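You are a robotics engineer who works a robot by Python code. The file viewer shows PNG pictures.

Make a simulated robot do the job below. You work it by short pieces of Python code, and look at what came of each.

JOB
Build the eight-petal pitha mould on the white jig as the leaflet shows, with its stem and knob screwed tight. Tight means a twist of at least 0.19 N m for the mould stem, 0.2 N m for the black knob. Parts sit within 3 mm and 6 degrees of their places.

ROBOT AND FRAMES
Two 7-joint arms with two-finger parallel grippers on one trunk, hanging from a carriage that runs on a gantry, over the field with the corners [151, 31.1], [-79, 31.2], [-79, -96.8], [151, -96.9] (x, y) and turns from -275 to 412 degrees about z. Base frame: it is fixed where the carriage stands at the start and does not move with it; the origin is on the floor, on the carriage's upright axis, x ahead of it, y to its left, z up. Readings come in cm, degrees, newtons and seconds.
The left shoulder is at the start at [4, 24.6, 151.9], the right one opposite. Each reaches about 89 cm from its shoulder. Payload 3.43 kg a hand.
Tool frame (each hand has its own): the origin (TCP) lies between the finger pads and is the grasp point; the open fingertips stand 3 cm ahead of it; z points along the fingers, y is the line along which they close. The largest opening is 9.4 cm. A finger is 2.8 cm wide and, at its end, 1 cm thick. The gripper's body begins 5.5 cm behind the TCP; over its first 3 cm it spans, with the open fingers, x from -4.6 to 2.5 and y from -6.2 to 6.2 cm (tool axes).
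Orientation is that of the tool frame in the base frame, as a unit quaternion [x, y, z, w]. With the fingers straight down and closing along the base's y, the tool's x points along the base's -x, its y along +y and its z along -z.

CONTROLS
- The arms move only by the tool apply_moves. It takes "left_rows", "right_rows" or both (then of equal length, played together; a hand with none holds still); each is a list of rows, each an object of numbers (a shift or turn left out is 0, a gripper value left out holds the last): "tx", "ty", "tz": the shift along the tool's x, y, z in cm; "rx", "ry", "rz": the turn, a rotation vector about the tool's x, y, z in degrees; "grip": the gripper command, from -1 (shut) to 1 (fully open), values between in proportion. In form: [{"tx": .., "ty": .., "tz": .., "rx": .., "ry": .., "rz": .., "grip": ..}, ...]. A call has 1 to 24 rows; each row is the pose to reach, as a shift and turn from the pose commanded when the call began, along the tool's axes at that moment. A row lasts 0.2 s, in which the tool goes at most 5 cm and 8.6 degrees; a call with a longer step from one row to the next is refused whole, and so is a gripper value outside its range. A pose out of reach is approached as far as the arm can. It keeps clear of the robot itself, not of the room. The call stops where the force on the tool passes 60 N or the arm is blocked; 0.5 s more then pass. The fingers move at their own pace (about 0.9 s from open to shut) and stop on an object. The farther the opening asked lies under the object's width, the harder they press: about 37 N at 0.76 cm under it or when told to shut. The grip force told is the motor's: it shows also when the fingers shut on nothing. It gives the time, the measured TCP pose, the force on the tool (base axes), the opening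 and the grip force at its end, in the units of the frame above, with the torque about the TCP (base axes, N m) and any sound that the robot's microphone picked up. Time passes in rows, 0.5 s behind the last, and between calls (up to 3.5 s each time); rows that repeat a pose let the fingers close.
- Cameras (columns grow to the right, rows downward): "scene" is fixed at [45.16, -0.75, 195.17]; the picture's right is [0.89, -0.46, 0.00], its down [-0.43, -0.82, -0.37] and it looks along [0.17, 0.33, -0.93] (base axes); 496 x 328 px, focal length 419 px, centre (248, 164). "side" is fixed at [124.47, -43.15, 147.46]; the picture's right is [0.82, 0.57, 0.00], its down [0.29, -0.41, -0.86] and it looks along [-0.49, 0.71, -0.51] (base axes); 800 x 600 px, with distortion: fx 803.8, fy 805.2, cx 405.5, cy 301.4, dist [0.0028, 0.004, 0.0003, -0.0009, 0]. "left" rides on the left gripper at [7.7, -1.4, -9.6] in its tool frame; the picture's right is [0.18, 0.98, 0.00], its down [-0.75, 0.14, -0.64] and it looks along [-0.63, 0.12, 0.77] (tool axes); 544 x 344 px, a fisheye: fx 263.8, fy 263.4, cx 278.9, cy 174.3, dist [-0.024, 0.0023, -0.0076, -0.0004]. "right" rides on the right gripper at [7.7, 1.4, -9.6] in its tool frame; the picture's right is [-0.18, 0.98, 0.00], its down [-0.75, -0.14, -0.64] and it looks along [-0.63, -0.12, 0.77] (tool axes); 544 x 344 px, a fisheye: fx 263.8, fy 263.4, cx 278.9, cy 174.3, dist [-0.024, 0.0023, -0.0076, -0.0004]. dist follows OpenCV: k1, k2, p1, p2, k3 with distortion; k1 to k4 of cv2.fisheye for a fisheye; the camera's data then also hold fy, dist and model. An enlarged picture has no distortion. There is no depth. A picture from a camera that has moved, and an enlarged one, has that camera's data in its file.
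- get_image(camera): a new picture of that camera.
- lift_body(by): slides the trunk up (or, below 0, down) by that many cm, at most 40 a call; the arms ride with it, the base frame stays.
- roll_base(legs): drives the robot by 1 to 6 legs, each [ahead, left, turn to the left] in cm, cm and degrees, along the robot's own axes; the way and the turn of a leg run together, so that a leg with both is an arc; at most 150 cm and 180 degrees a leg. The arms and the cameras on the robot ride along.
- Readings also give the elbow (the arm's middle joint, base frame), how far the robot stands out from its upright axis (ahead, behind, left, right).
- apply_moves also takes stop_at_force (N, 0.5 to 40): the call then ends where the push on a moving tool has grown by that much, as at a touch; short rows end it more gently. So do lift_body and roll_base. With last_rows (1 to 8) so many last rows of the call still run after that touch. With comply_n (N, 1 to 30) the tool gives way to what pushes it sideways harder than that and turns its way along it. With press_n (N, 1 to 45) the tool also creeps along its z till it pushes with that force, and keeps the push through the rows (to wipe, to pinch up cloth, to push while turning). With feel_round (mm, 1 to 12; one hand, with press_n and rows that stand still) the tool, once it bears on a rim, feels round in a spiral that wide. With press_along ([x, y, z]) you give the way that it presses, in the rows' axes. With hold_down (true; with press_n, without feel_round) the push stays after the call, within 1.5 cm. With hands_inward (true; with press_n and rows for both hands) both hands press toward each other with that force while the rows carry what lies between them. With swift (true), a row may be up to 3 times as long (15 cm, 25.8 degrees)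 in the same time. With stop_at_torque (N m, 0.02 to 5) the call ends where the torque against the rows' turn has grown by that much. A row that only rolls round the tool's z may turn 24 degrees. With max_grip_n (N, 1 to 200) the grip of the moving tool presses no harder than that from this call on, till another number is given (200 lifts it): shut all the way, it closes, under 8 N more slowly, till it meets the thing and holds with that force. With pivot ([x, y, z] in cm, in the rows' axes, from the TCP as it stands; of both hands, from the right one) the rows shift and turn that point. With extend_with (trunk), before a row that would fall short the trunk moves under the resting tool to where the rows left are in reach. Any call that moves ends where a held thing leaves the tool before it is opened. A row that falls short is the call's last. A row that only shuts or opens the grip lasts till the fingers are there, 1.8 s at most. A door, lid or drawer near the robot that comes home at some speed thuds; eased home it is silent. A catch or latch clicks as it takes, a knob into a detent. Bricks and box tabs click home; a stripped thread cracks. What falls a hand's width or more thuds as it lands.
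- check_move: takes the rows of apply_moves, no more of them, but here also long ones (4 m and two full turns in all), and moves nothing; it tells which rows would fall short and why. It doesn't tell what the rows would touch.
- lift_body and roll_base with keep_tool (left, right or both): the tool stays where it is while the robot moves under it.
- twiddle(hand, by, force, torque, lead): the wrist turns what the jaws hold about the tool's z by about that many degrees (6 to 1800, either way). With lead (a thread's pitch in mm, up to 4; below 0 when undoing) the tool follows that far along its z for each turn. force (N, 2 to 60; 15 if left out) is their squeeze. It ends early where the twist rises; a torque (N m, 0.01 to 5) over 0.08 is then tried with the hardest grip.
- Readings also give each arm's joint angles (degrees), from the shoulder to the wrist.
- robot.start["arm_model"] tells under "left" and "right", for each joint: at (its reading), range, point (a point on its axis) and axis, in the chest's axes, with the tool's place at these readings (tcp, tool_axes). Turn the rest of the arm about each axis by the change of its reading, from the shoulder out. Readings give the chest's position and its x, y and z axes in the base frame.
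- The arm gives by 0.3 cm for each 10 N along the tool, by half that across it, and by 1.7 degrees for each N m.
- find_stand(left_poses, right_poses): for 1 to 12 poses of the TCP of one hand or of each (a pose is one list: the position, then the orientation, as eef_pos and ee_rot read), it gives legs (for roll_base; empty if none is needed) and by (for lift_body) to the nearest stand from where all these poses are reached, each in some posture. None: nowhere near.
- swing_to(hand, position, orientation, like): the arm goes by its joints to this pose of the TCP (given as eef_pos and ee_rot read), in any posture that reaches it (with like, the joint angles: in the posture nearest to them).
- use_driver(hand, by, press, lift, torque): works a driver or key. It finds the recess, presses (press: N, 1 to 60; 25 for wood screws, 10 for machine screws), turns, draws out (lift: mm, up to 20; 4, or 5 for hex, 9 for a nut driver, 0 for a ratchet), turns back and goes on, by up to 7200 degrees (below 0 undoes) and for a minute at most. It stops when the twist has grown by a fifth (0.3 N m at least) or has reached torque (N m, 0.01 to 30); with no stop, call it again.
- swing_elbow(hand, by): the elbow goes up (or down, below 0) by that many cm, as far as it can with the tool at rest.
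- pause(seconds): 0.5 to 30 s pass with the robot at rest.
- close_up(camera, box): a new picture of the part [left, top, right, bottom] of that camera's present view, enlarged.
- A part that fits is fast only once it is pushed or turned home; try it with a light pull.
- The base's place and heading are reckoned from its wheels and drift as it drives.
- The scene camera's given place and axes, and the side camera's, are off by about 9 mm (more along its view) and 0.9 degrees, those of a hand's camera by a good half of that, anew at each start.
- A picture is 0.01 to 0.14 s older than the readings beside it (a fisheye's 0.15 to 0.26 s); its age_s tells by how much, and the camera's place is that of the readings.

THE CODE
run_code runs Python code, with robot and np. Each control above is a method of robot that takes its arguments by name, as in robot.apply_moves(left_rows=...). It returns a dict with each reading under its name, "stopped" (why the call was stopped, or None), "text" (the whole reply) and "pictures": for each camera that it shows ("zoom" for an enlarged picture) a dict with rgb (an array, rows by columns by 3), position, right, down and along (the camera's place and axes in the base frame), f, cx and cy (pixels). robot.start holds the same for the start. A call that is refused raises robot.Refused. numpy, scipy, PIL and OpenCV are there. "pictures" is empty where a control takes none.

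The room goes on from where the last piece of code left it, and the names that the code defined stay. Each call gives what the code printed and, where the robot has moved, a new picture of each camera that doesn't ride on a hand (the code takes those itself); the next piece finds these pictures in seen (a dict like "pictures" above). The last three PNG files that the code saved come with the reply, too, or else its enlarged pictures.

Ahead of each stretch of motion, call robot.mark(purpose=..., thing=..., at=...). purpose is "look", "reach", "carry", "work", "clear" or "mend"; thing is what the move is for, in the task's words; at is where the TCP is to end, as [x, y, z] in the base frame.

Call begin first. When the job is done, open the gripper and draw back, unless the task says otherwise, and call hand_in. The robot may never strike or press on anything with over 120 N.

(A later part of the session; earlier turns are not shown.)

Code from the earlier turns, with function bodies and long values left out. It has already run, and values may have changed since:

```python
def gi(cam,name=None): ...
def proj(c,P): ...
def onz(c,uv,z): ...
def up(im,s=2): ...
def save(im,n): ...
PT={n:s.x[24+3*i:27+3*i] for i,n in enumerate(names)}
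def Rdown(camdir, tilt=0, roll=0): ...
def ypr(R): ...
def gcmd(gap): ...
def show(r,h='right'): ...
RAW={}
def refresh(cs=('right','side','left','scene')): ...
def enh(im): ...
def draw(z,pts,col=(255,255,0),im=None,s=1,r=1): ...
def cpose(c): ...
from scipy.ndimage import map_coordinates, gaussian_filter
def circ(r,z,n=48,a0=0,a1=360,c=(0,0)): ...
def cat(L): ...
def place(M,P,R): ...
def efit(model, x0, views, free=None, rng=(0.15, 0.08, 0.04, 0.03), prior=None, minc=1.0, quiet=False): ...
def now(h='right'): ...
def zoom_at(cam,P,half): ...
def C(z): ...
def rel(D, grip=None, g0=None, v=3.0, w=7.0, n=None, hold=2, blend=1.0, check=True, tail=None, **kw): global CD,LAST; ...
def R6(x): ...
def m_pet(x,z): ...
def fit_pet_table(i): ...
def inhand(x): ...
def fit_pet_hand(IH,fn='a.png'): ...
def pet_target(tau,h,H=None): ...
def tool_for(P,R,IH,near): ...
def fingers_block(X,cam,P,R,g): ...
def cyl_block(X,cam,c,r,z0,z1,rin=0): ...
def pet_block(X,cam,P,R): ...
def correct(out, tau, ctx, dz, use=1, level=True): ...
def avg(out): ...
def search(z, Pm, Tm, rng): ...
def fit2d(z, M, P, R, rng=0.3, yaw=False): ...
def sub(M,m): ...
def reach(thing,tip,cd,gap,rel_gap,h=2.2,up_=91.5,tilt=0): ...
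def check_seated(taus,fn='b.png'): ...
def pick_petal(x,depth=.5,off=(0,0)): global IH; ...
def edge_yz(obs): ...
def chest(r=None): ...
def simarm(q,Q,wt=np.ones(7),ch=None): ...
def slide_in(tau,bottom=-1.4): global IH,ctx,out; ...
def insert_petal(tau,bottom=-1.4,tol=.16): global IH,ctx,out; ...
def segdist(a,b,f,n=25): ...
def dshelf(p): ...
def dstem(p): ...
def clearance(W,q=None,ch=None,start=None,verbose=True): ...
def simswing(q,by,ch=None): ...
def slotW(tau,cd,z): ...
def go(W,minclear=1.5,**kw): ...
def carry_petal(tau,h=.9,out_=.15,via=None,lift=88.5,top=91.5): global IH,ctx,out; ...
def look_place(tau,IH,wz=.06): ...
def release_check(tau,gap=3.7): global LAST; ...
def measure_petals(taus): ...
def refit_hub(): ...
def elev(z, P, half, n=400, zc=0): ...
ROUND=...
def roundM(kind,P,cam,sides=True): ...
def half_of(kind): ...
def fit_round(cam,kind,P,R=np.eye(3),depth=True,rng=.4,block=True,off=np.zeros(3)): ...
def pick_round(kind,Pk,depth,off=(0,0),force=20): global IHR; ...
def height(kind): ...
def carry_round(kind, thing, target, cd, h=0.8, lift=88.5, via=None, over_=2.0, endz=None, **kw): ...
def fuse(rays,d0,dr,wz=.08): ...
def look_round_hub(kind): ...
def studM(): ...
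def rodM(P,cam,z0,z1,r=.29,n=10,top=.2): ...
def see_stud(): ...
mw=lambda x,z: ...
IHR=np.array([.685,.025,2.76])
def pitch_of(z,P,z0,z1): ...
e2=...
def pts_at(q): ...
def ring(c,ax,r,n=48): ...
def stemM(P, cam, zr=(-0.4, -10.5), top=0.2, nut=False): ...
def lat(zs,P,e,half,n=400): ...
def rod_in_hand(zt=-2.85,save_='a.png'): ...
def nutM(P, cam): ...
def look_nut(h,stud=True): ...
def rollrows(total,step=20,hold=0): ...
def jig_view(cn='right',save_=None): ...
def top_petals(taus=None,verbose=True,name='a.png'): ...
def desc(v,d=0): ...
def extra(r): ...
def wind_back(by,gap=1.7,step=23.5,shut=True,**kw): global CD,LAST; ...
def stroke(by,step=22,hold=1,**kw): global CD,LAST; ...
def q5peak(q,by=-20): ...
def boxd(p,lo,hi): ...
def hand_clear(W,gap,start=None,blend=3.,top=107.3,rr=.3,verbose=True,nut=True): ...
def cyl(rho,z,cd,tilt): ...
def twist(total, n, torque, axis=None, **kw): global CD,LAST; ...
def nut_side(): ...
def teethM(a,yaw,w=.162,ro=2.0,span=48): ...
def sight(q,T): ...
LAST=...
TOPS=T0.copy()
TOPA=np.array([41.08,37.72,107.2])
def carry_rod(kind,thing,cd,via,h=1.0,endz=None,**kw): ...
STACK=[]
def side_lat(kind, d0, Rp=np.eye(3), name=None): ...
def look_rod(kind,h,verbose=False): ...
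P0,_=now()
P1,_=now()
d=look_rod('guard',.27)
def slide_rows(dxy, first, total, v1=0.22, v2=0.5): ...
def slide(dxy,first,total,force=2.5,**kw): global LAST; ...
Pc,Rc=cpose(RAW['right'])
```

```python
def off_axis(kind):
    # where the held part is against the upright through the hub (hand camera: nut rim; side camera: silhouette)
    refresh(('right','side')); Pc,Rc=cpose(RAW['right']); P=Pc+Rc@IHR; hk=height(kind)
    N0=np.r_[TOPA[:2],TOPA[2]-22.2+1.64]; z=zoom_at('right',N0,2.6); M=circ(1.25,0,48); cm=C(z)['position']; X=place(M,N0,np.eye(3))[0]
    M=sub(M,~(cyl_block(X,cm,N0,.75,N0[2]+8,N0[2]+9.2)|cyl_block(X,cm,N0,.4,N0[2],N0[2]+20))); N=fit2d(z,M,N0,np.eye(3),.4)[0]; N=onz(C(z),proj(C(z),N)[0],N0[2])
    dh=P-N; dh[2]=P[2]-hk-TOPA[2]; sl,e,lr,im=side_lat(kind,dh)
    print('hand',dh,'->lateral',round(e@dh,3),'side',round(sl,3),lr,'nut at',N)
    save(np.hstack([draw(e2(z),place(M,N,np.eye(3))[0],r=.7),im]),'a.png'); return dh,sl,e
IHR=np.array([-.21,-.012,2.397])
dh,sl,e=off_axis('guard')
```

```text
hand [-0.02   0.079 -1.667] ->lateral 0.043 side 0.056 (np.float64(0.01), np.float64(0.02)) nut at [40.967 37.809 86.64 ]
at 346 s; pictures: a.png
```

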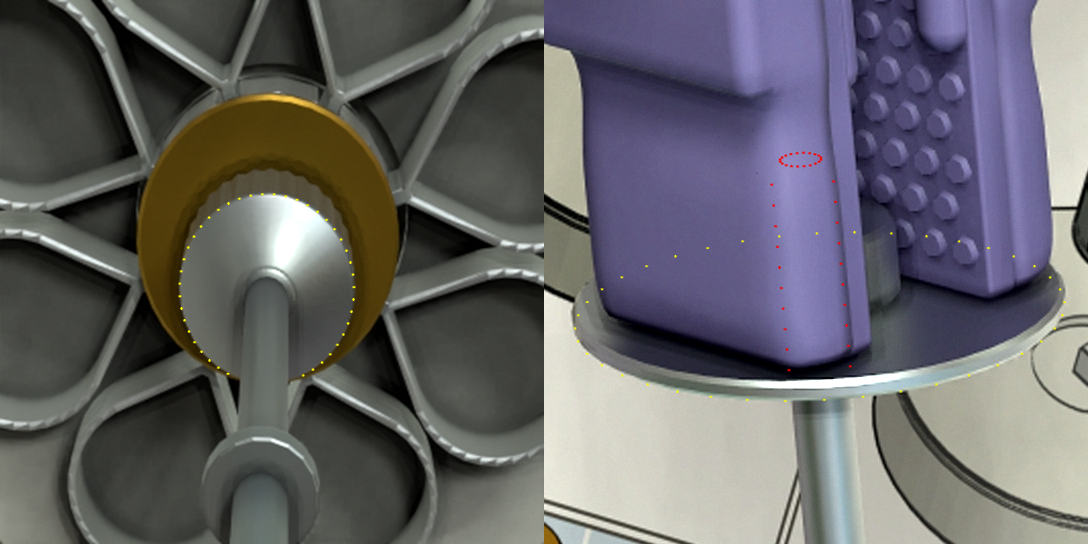

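```python
def slide2(dxy,total,up_=.06,force=3.5):
    global LAST
    P,R=now(); R=Rdown(*ypr(R)); zs=[up_,up_,-.05,-.22,-.5]; n=int(np.ceil((total-.5)/.5)); zs+=list(np.linspace(-.5,-total,n+1)[1:]); rows=[]
    for i,z_ in enumerate(zs):
        t=R.T@np.r_[np.array(dxy)*min(1,(i+1)/2),z_]; rows.append(dict(zip(['tx','ty','tz'],[round(float(a),4) for a in t])))
    LAST=robot.apply_moves(right_rows=rows,stop_at_force=force); show(LAST); P1,_=now(); print('moved',P1-P); return P1-P
mv=slide2([0.01,-.07],6.8,up_=.04)
dh,sl,e=off_axis('guard'); Pc,Rc=cpose(RAW['right'])
save(enh(zoom_at('side',Pc-(0,0,1.5),7)['rgb']),'b.png')
```

```text
t 350.0 P [ 41.19  37.71 102.03] ypr [0.34 0.   0.  ] F [-0.3, -0.6, -0.3] T [0.01, 0.0, 0.02] gap 1.51 gf 21.1 q [81.0, -6.0, -118.6, 70.8, -61.1, 0.2, 89.5] stopped: None
moved [ 0.076 -0.131 -7.056]
hand [-0.075 -0.04  -8.794] ->lateral -0.081 side -0.011 (np.float64(0.09), np.float64(0.05)) nut at [41.125 37.759 86.64 ]
at 350 s; pictures: scene, side, a.png, b.png
```

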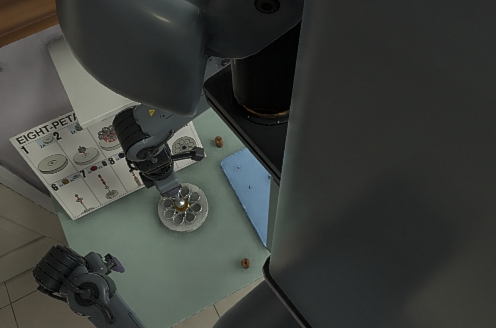

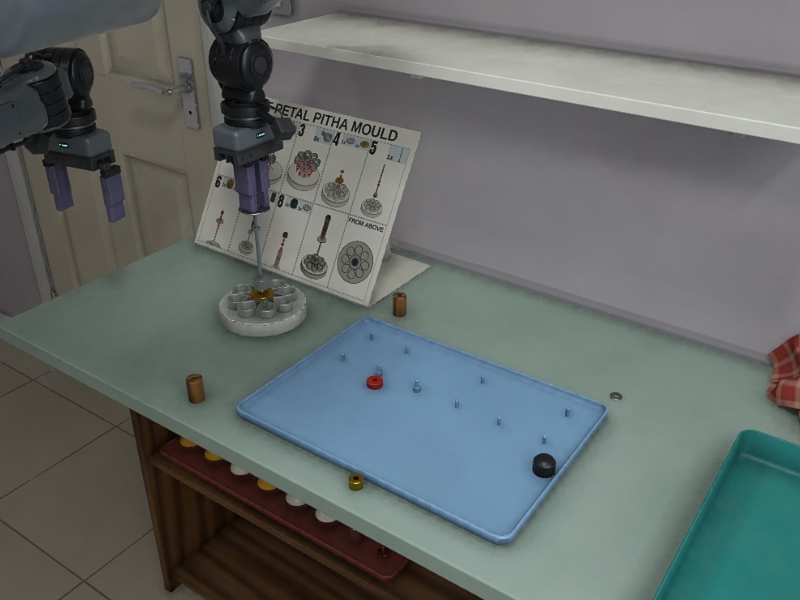

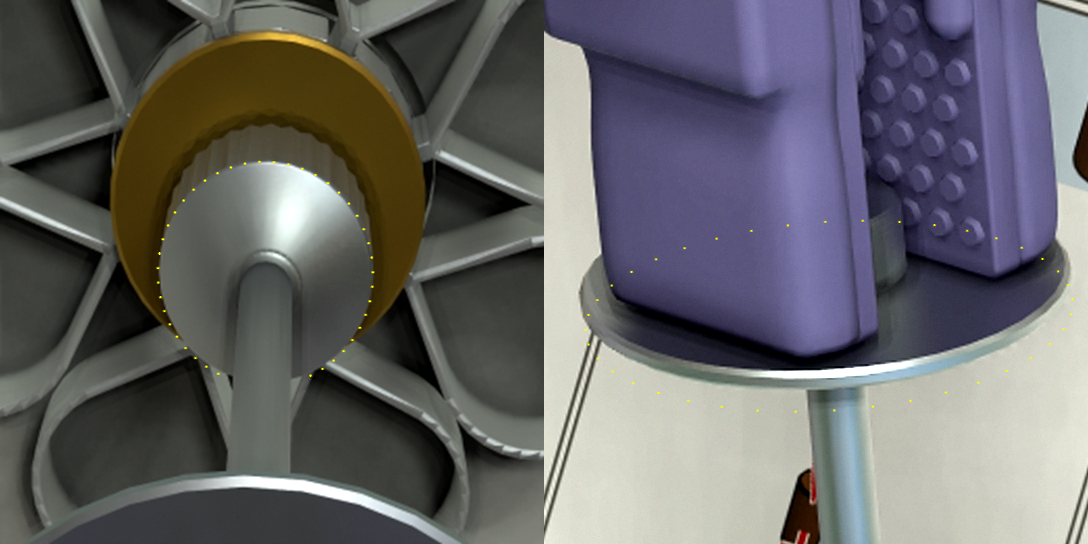

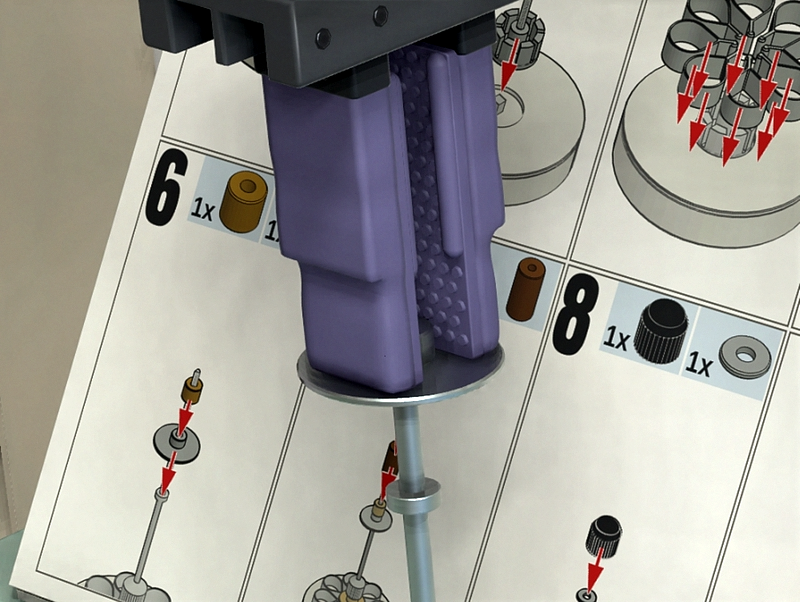

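```python
STEM_ON_TRAY=None
P,R=now(); B=PT['bush']+[.05,0,.1]
W=[[P[0]+.8,P[1],P[2]+1.6,0],[P[0]+9,P[1]-1,P[2]+1.5,-5],[75,15.5,89,-85],[B[0],B[1]-.45,87,-90],[B[0],B[1]-.45,B[2]+3.9,-90]]
cl=hand_clear(W,3.2,blend=2.5); q1=clearance(W)
robot.mark(purpose='clear',thing='steel guard disc',at=[float(a) for a in W[1][:3]])
LAST=robot.apply_moves(right_rows=[{'grip':gcmd(3.2)}]); show(LAST); print(extra(LAST))
RAW['side']=gi('side'); save(enh(zoom_at('side',TOPS-(0,0,10),4)['rgb']),'b.png')
robot.mark(purpose='reach',thing='brass bush',at=[float(B[0]),float(B[1]-.45),83.5])
r=go(W,blend=2.5)
if r is not None:
    refresh(); Pk,d,z,im,sc=fit_round('right','bush',B); Pc,Rc=cpose(RAW['right']); print(Pk,Pc,sc); save(up(im,2),'a.png')
    Pq,dd,zs,im,sc=fit_round('side','guard',TOPS+[0,0,-11.66+1.04],depth=False,block=False,rng=.2); print(Pq-TOPS,sc); save(im,'c.png')
```

```text
fingerA (np.float64(1.29), [41.0, 38.0, 102.0, 0.0, 0.0]) lowest z 82.0
  fingerB (np.float64(1.24), [43.0, 38.0, 103.0, -0.0, 0.0]) lowest z 82.0
  body (np.float64(-0.1), [41.0, 38.0, 102.0, 0.0, 0.0]) lowest z 90.5
  back (np.float64(2.9), [41.0, 38.0, 102.0, 0.0, 0.0]) lowest z 93.5
  cam (np.float64(4.64), [41.0, 38.0, 102.0, 0.0, 0.0]) lowest z 93.0
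  wrist (np.float64(8.4), [41.0, 38.0, 102.0, 0.0, 0.0]) lowest z 99
shelf clear by 4.9 j6 at [ 42.  38. 103.]; stem clear by -1.1 flange at [ 41.  38. 102.]; end q [  50.   49. -133.  108.  -18.  -42.  140.] elbow [ 98.  24. 132.]
t 350.6 P [ 41.19  37.7  102.03] ypr [0.34 0.   0.  ] F [-0.8, 0.5, 0.7] T [0.05, 0.03, -0.02] gap 3.21 gf 0.1 q [81.0, -6.0, -118.6, 70.8, -61.1, 0.2, 89.5] stopped: None
["right joints allow a turn about the tool's z of: [100.0, -280.0]"]
forecast clear [ 4.9 99. ] q [  50.   49. -133.  108.  -18.  -42.  140.]
t 354.6 P [78.28 14.08 85.09] ypr [-90.32   0.08  -0.08] F [-0.5, -0.7, 1.1] T [-0.02, -0.03, -0.03] gap 3.21 gf 0.1 q [41.5, 52.8, -121.3, 107.3, -20.6, -43.3, 134.4] stopped: None
elbow [100.43, 21.76, 131.18] ["right joints allow a turn about the tool's z of: [170.0, -320.0]"]
fit [78.244 14.504 81.055] sd [0.004 0.015 0.028] n [82] med 0.57 inl 0.84
[78.244 14.504 81.055] [78.384 13.98  84.952] 2.0872051264108435
[  0.013  -0.006 -10.651] 2.4838766678287225
at 355 s; pictures: scene, side, b.png, a.png, c.png
```

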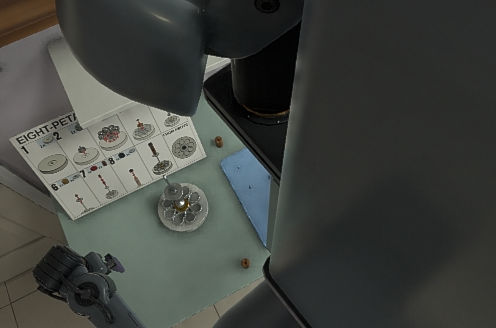

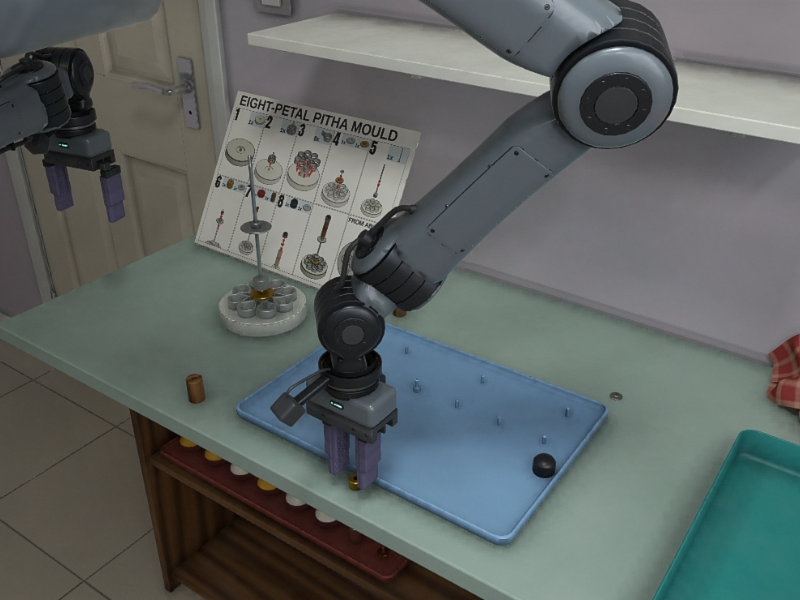

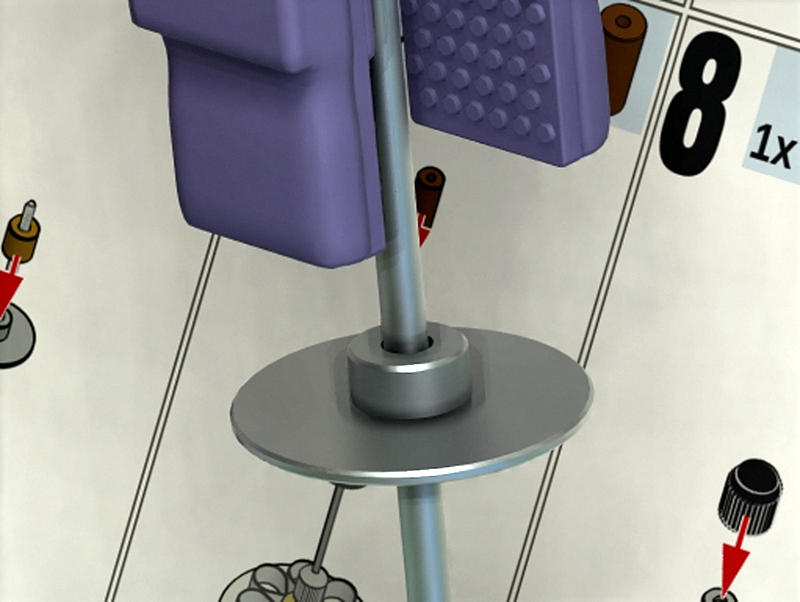

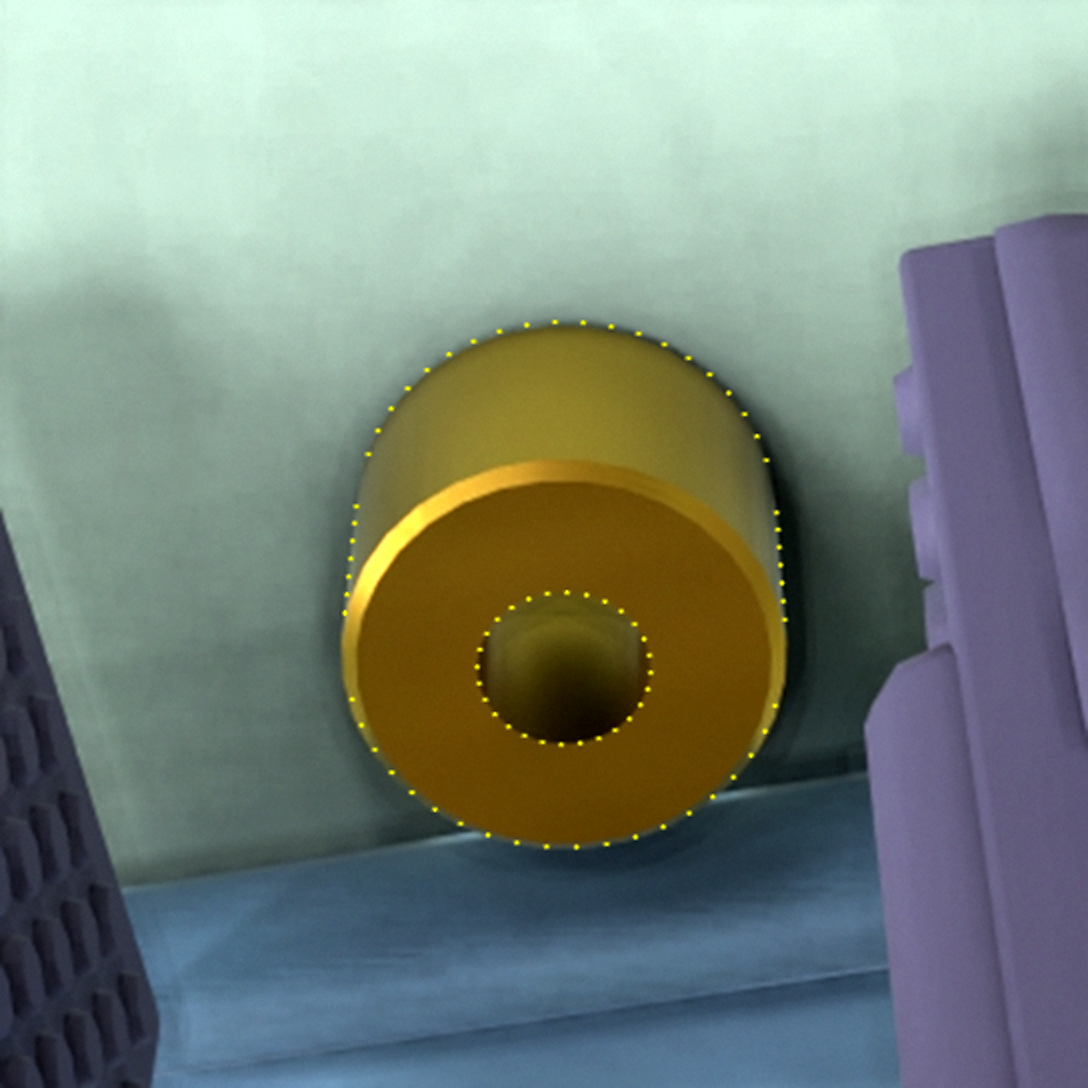

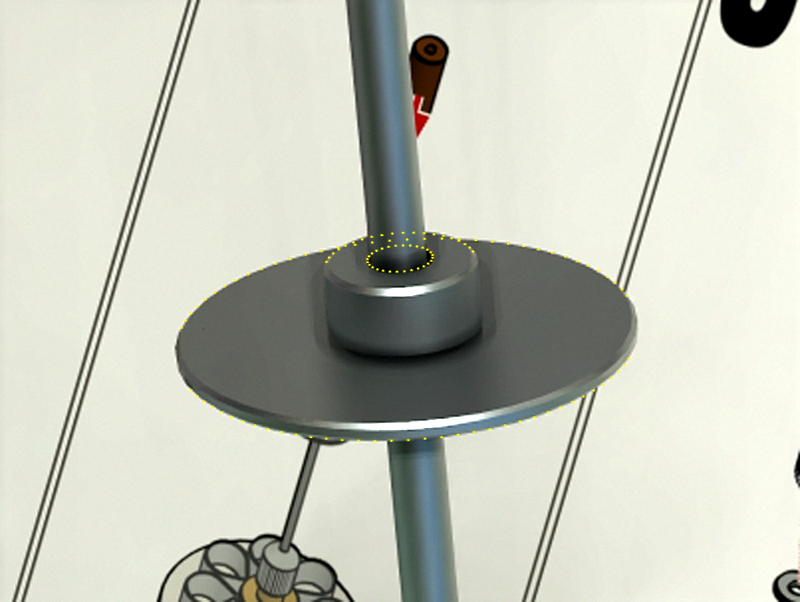

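```python
STACK=[('guard',-10.65)]
for uv in((130,886),(440,840),(860,775)): print([onz(C(z),np.array(uv)/2,zz).round(2).tolist() for zz in(80.3,80.7)])
ytray=min(onz(C(z),np.array(uv)/2,80.7)[1] for uv in((130,886),(860,775))); off=min(0,ytray-.3-1.42-Pk[1]); print(ytray,off)
pick_round('bush',Pk,.65,off=(0,off),force=20)
```

```text
[[80.44, 15.66, 80.3], [80.33, 15.41, 80.7]]
[[79.03, 15.68, 80.3], [78.96, 15.43, 80.7]]
[[77.16, 15.69, 80.3], [77.15, 15.44, 80.7]]
15.413892774521681 -0.8100364177121602
t 356.6 P [78.03 13.57 83.48] ypr [-90.32   0.08  -0.08] F [-0.7, 0.4, 0.5] T [-0.03, 0.04, 0.02] gap 1.61 gf 15.1 q [39.8, 50.9, -121.2, 104.2, -18.9, -42.4, 133.7] stopped: None
["right joints allow a turn about the tool's z of: [170.0, -320.0]"]
fit [78.273 14.524 81.007] sd [0.007 0.022 0.034] n [50] med 0.44 inl 0.88
in hand [-0.869 -0.01   2.447] score 1.89
at 357 s; pictures: scene, side, c.png
```

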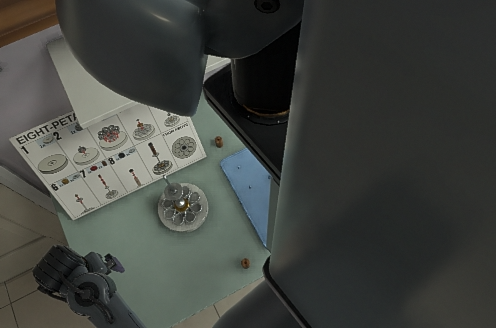

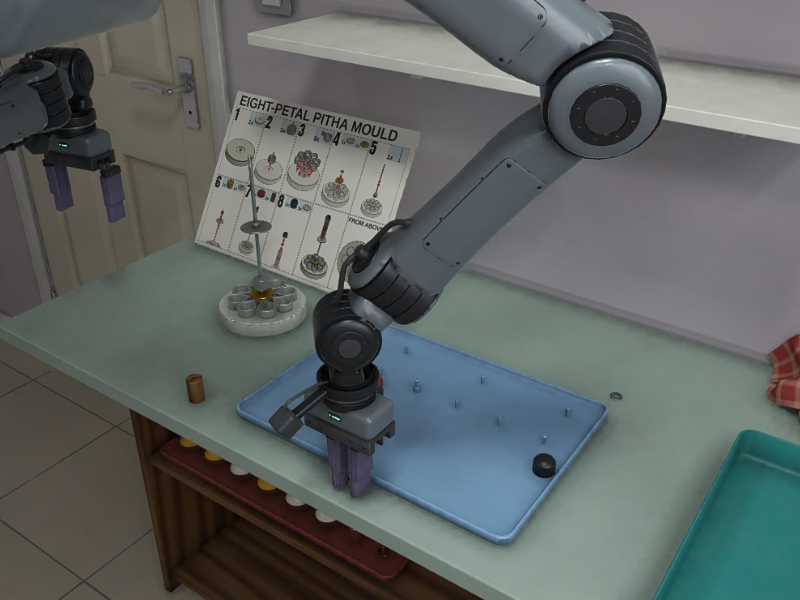

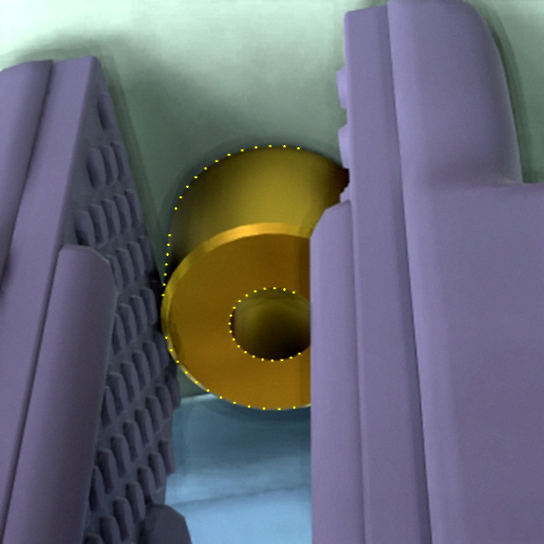

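```python
STEM_ON_TRAY=False; TOPA=np.array([41.13,37.80,107.1])
P,R=now()
r=carry_rod('bush','brass bush',0,[[P[0],P[1],87,-90],[54,30,112.5,-12]],h=.6,endz=102.2,minclear=1.5)
if r is not None: d=look_rod('bush',.6)
```

```text
to [ 41.999  37.79  111.487]
shelf clear by 3.2 body at [ 42.  38. 112.]; stem clear by 8.6 flange at [ 42.  38. 112.]; end q [  83.    1. -101.   81.  -78.   -5.   90.] elbow [ 70.  36. 144.]
sight 16.5
forecast clear [3.2 8.6] q [  83.    1. -101.   81.  -78.   -5.   90.]
t 360.9 P [ 41.67  37.34 111.76] ypr [ 0.34 -0.11  0.11] F [-0.2, 0.3, -0.1] T [0.04, 0.03, 0.02] gap 1.62 gf 17.6 q [90.4, -0.6, -110.7, 83.8, -69.3, 2.5, 95.1] stopped: None
elbow [68.56, 35.91, 148.19] ["right joints allow a turn about the tool's z of: [80.0, -290.0]"]
side lateral -0.123 (np.float64(0.15), np.float64(0.14)) hand [-0.129 -0.241  0.6  ] hand->side lateral -0.263 => hole from rod top [ 0.02  -0.233] rod seen at [ 41.026  37.68  107.327] in hand [-0.883 -0.01   2.447]
at 361 s; pictures: scene, side, a.png
```

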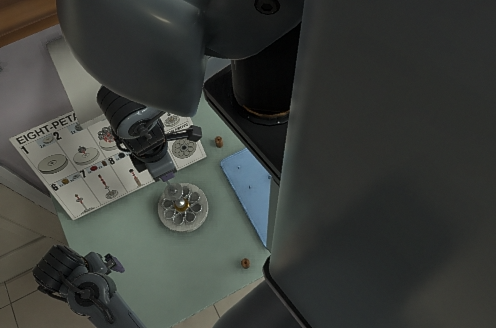

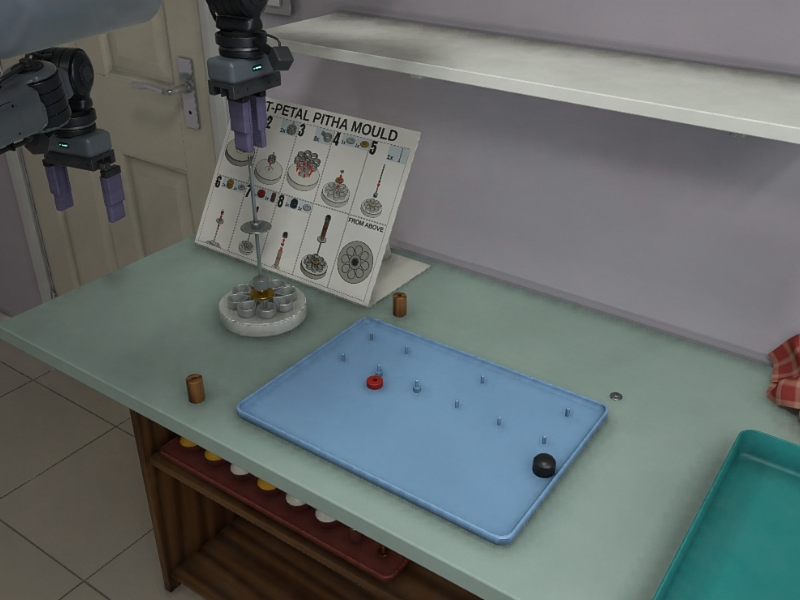

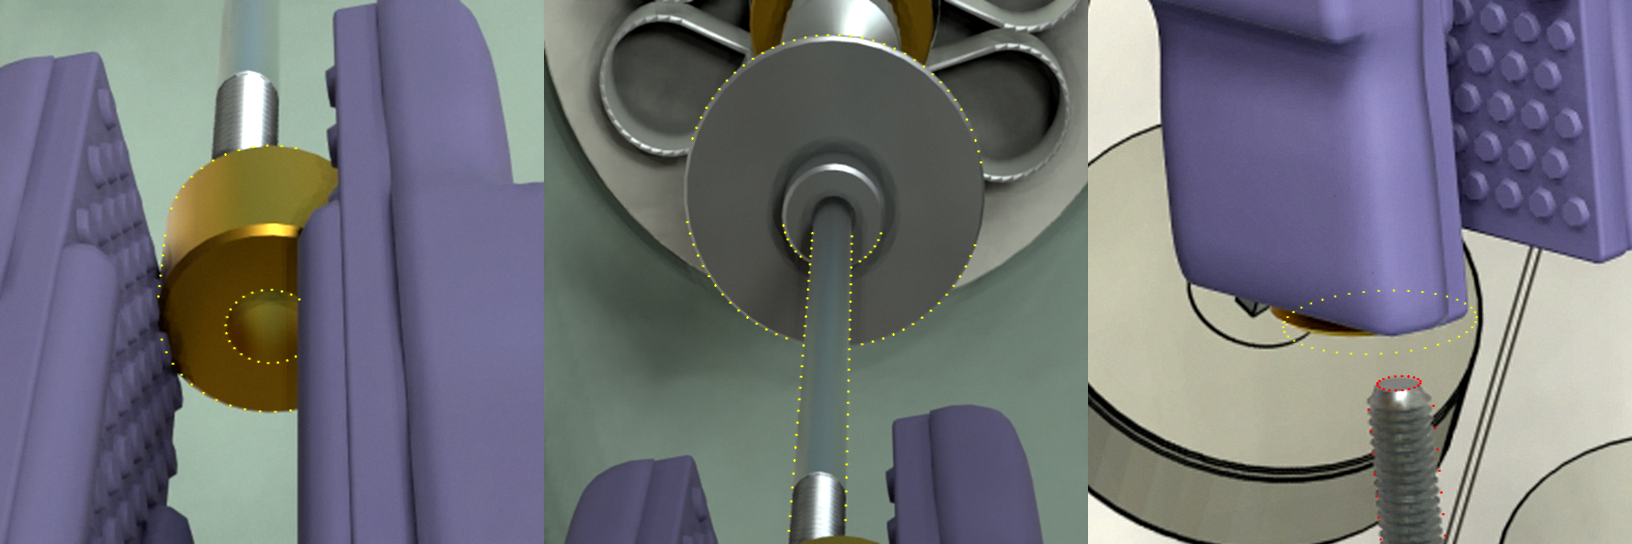

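```python
def look_rod(kind,h,side=True,verbose=False):
    refresh(('right','side')); Pc,Rc=cpose(RAW['right']); g=LAST['right_finger_gap']; Rp=Rc@Rdown(ypr(Rc)[0]).T; hk=height(kind)
    P,dr,z,im,sc=fit_round('right',kind,Pc+Rc@IHR,Rp,depth=False,rng=.2); ims=[im]
    P=onz(C(z),proj(C(z),P)[0],(Pc+Rc@IHR)[2])
    T=TOPA.copy(); T[2]=P[2]-hk-h; zt=STACK[-1][1]; rk=ROUND[kind][-1][0]
    zr=zoom_at('right',T+[0,0,-7],3.6); cm=C(zr)['position']; L=[rodM(T,cm,-.3,zt+.5,r=.3,n=30,top=0)] if zt<-1.5 else []; own=[np.zeros(len(L[0][0]))] if L else []
    for k_,z_ in STACK:
        if k_ in('guard',STACK[-1][0]) and (k_=='guard' or z_==zt):
            M_=roundM(k_,T+[0,0,z_],cm); M_=sub(M_,np.hypot(*M_[0][:,:2].T)>(2 if k_=='guard' and len(STACK)>1 else .5)); L.append((M_[0]+[0,0,z_],M_[1])); own.append(np.full(len(M_[0]),z_))
    M=cat(L); own=np.concatenate(own); X=place(M,T,np.eye(3))[0]; rr_=np.hypot(*M[0][:,:2].T)
    blk=fingers_block(X,cm,Pc,Rc,g)|cyl_block(X,cm,P,rk+.12,P[2]-hk,P[2])|((rr_>.4)&cyl_block(X,cm,T,.36,T[2]+zt,T[2]))
    for k_,z_ in STACK[1:]: blk|=(own<z_-.01)&cyl_block(X,cm,T,ROUND[k_][-1][0]+.1,T[2]+z_-height(k_),T[2]+z_)
    M=sub(M,~blk)
    T1=fit2d(zr,M,T,np.eye(3),.4)[0]; c=C(zr); T1=onz(c,proj(c,T1+[0,0,-10])[0],T[2]-10)+[0,0,10]
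    x=efit(lambda x,z_:place(M,x,np.eye(3)),T1,[zr],rng=(.06,.04,.03),quiet=not verbose); ims.append(draw(e2(zr),place(M,x,np.eye(3))[0],r=.7))
    dh=(P+Rp@[0,0,-hk]-x); sl,e,lr,im=side_lat(kind,dh); ims.append(im)
    if not side:
        zs=zoom_at('side',TOPS+dh+[0,0,.5],2.); im=draw(e2(zs),circ(rk,.03,40)[0]+TOPS+dh,r=.6); ims[-1]=draw(zs,rodM(TOPS,C(zs)['position'],-.2,-2.2,r=.3)[0]+TOPS,im=im,r=.7,col=(255,0,0))[29:573,128:672]
    ey=np.cross([0,0,1],(cm-x)*[1,1,0]); ey/=np.linalg.norm(ey); ex_=np.cross(ey,[0,0,1]); ws=.02 if side and abs(sl-e@dh)<.12 else 9
    A=np.array([e[:2]/ws,ey[:2]/.025,ex_[:2]/.06]); b=np.array([sl/ws,ey@dh/.025,ex_@dh/.06]); s_=np.linalg.lstsq(A,b,rcond=None)[0]
    print('side lateral',round(sl,3),lr,'hand',dh,'hand->side lateral',round(e@dh,3),'=> hole from rod top',s_,'rod seen at',x,'in hand',Rc.T@(P-Pc))
    save(np.hstack(ims),'a.png'); return np.r_[s_,dh[2]]
d=look_rod('bush',.78,side=False,verbose=True)
r=rel([[-d[0],-d[1],-.48]],v=.3,hold=2)
d=look_rod('bush',.3,side=False,verbose=True)
```

```text
fit [ 41.026  37.684 107.328] sd [0.011 0.004 0.039] n [122] med 0.47 inl 0.95
side lateral -0.118 (np.float64(0.16), np.float64(0.14)) hand [-0.129 -0.244  0.599] hand->side lateral -0.266 => hole from rod top [-0.129 -0.244] rod seen at [ 41.026  37.684 107.328] in hand [-0.883 -0.01   2.447]
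t 362.4 P [ 41.89  37.66 111.33] ypr [ 0.34 -0.11  0.11] F [1.0, 0.5, 0.0] T [-0.02, 0.0, 0.0] gap 1.62 gf 18.5 q [89.9, -0.7, -111.0, 83.2, -69.0, 2.2, 94.6] stopped: None
["right joints allow a turn about the tool's z of: [80.0, -290.0]"]
fit [ 40.962  37.856 106.91 ] sd [0.01  0.003 0.037] n [122] med 0.49 inl 0.98
side lateral -0.072 (np.float64(-0.05), np.float64(-0.02)) hand [ 0.092 -0.133  0.494] hand->side lateral -0.032 => hole from rod top [ 0.092 -0.133] rod seen at [ 40.962  37.856 106.91 ] in hand [-0.882 -0.01   2.447]
at 362 s; pictures: scene, side, a.png
```

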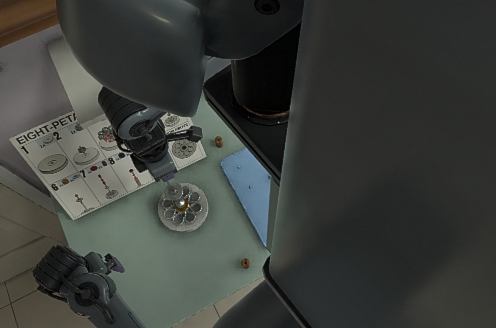

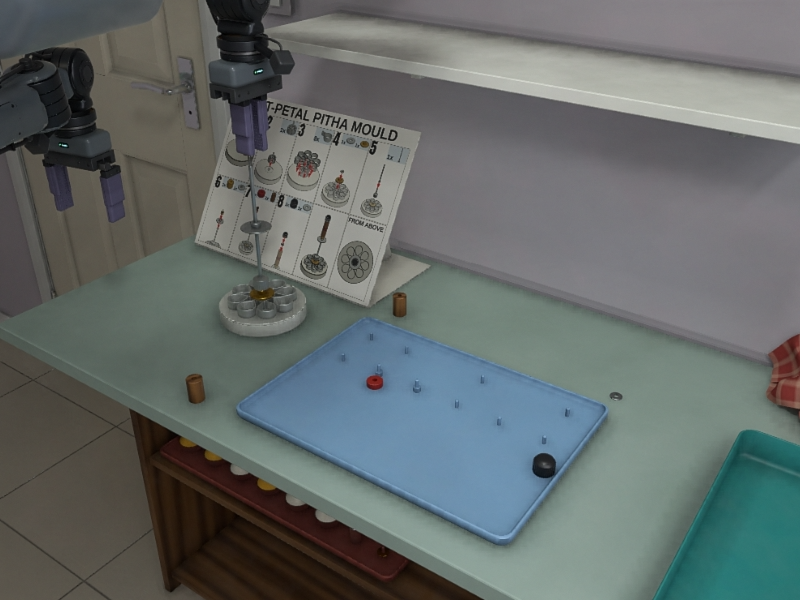

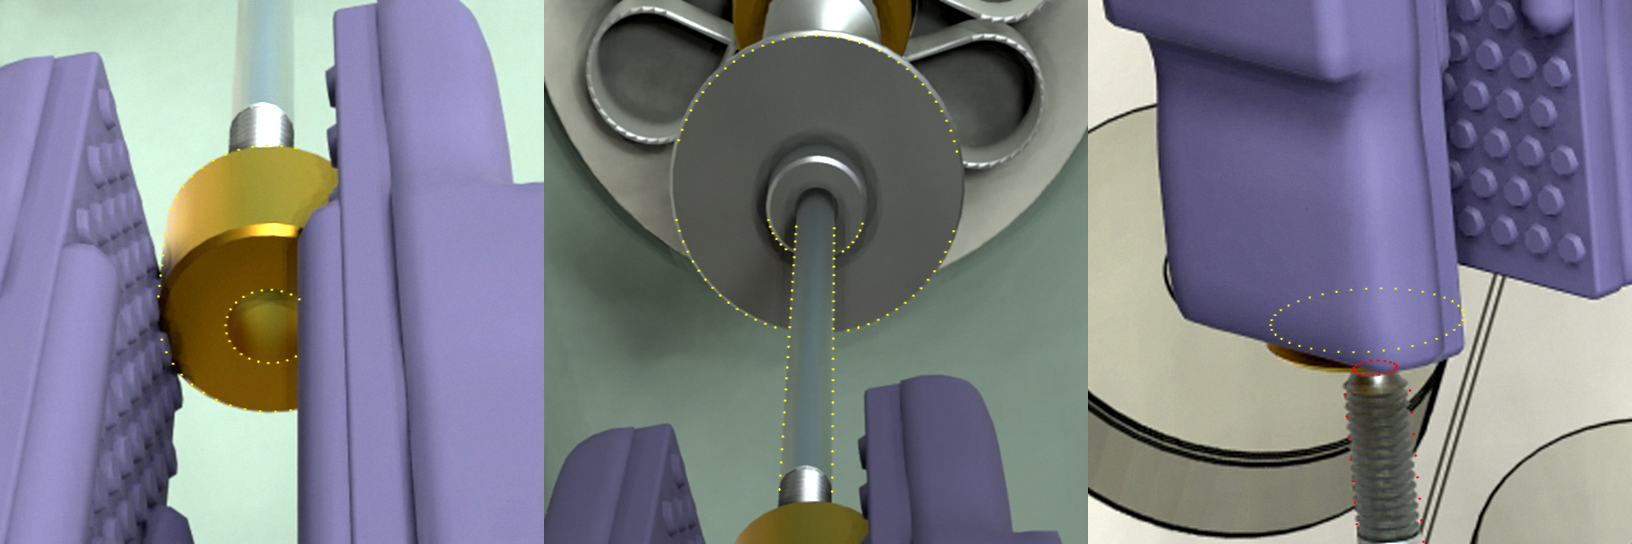

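```python
mv=slide([-.02,.085],.8,9.15,force=3.)
refresh(('right','side')); Pc,Rc=cpose(RAW['right'])
save(enh(zoom_at('side',Pc-(0,0,3),5)['rgb']),'a.png'); save(up(enh(zoom_at('right',Pc+Rc@[0,0,1.5],4.5)['rgb']),2),'b.png')
```

```text
t 367.2 P [ 41.77  37.74 101.96] ypr [ 0.34 -0.11  0.11] F [0.6, -0.2, -0.6] T [-0.02, 0.04, -0.01] gap 1.62 gf 18.2 q [80.7, -4.3, -117.8, 72.4, -61.4, -1.2, 89.1] stopped: None
moved [-0.006 -0.057 -9.247] [66.63, 34.62, 142.12] [54.59, -5.06, 149.35]
at 367 s; pictures: scene, side, a.png, b.png
```

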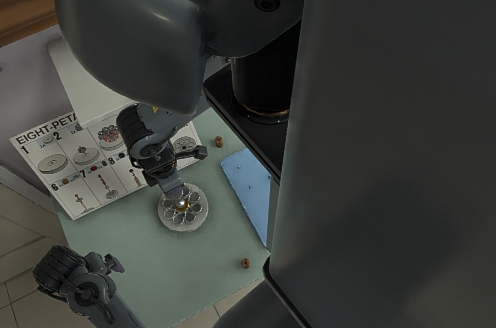

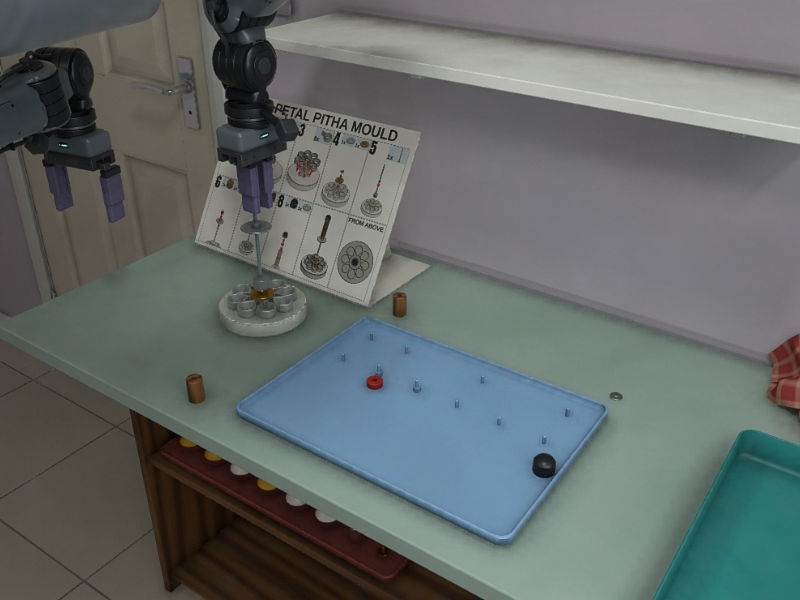

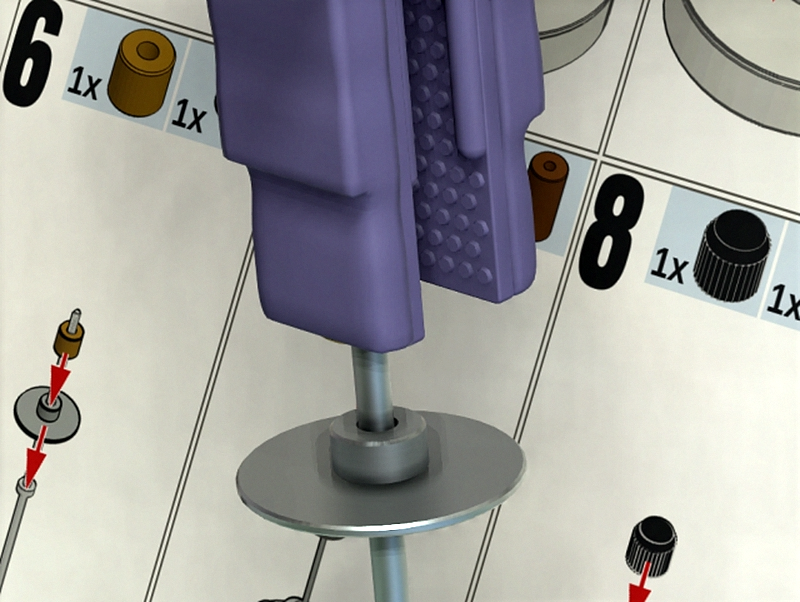

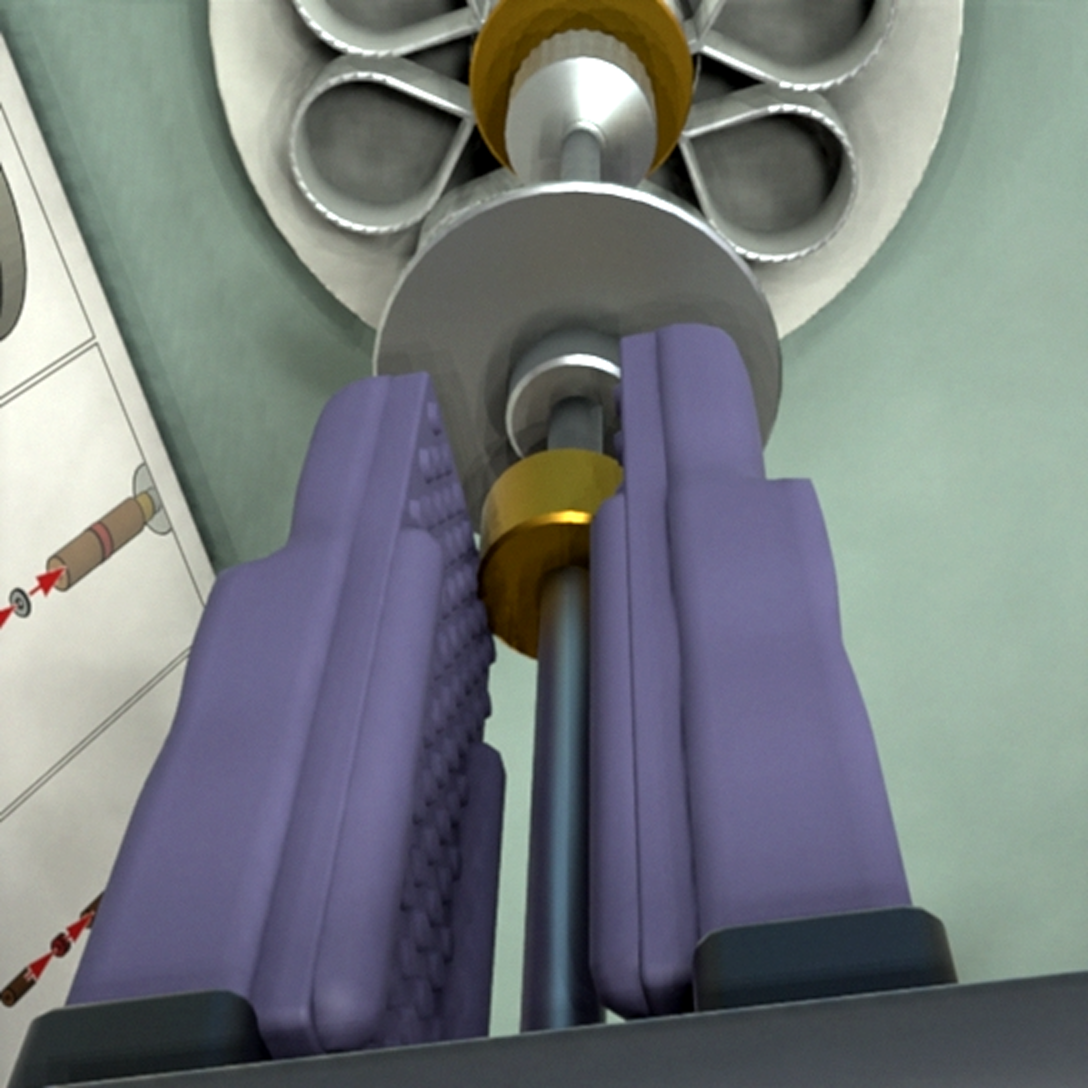

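```python
STEM_ON_TRAY=None
P,R=now(); B=PT['woodA']+[.05,0.05,.05]
W=[[P[0]+.8,P[1],P[2]+1.6,0],[P[0]+7.5,P[1]-.5,P[2]+1.5,0],[50,19,92,-5],[B[0],B[1],89.5,-5],[B[0],B[1],B[2]+3.2,-5]]
cl=hand_clear(W,3.8,blend=2.5); q1=clearance(W)
robot.mark(purpose='clear',thing='brass bush',at=[float(a) for a in W[1][:3]])
LAST=robot.apply_moves(right_rows=[{'grip':gcmd(3.8)}]); show(LAST); print(extra(LAST))
robot.mark(purpose='reach',thing='first wooden sleeve',at=[float(B[0]),float(B[1]),84.7])
r=go(W,blend=2.5)
if r is not None:
    refresh(); Pk,d,z,im,sc=fit_round('right','wood',B); Pc,Rc=cpose(RAW['right']); print(Pk,Pc,sc); save(up(im,2),'a.png')
    Pq,dd,zs,im,sc=fit_round('side','bush',TOPS+[0,0,-10.65+1.35],depth=False,block=False,rng=.15); print(Pq-TOPS,sc); save(im,'c.png')
```

```text
fingerA (np.float64(1.66), [42.0, 38.0, 102.0, 0.0, -0.0]) lowest z 83.4
  fingerB (np.float64(1.53), [43.0, 38.0, 103.0, 0.0, -0.0]) lowest z 83.4
  body (np.float64(-0.01), [42.0, 38.0, 102.0, 0.0, -0.0]) lowest z 91.9
  back (np.float64(2.99), [42.0, 38.0, 102.0, 0.0, -0.0]) lowest z 94.9
  cam (np.float64(5.29), [42.0, 38.0, 102.0, 0.0, -0.0]) lowest z 94.4
  wrist (np.float64(6.69), [50.0, 29.0, 98.0, -2.0, 0.0]) lowest z 99
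shelf clear by 5.0 j6 at [ 42.  38. 103.]; stem clear by -0.9 flange at [ 42.  38. 102.]; end q [  58.   -3. -130.   86.  -50.  -30.  106.] elbow [ 69.  30. 130.]
t 368.2 P [ 41.78  37.75 101.96] ypr [ 0.34 -0.11  0.11] F [-1.0, 0.5, 0.2] T [0.01, 0.02, -0.02] gap 3.81 gf 0.0 q [80.6, -4.3, -117.8, 72.4, -61.4, -1.2, 89.0] stopped: None
["right joints allow a turn about the tool's z of: [100.0, -280.0]"]
forecast clear [ 5. 99.] q [  57.   -3. -130.   86.  -50.  -30.  106.]
t 371.3 P [49.3  15.64 86.55] ypr [-4.93  0.22  0.12] F [-0.1, -0.2, 0.7] T [0.0, 0.01, -0.01] gap 3.81 gf 0.1 q [55.7, -1.6, -126.6, 85.3, -52.2, -31.6, 103.2] stopped: None
elbow [69.7, 28.93, 128.68] ["right joints allow a turn about the tool's z of: [250.0, -290.0]"]
fit [49.368 15.484 83.373] sd [0.009 0.004 0.019] n [97] med 0.41 inl 0.96
[49.368 15.484 83.373] [49.288 15.642 86.402] 1.7588089142026633
[-0.016 -0.029 -9.32 ] 2.2371376059204726
at 371 s; pictures: scene, side, a.png, c.png
```

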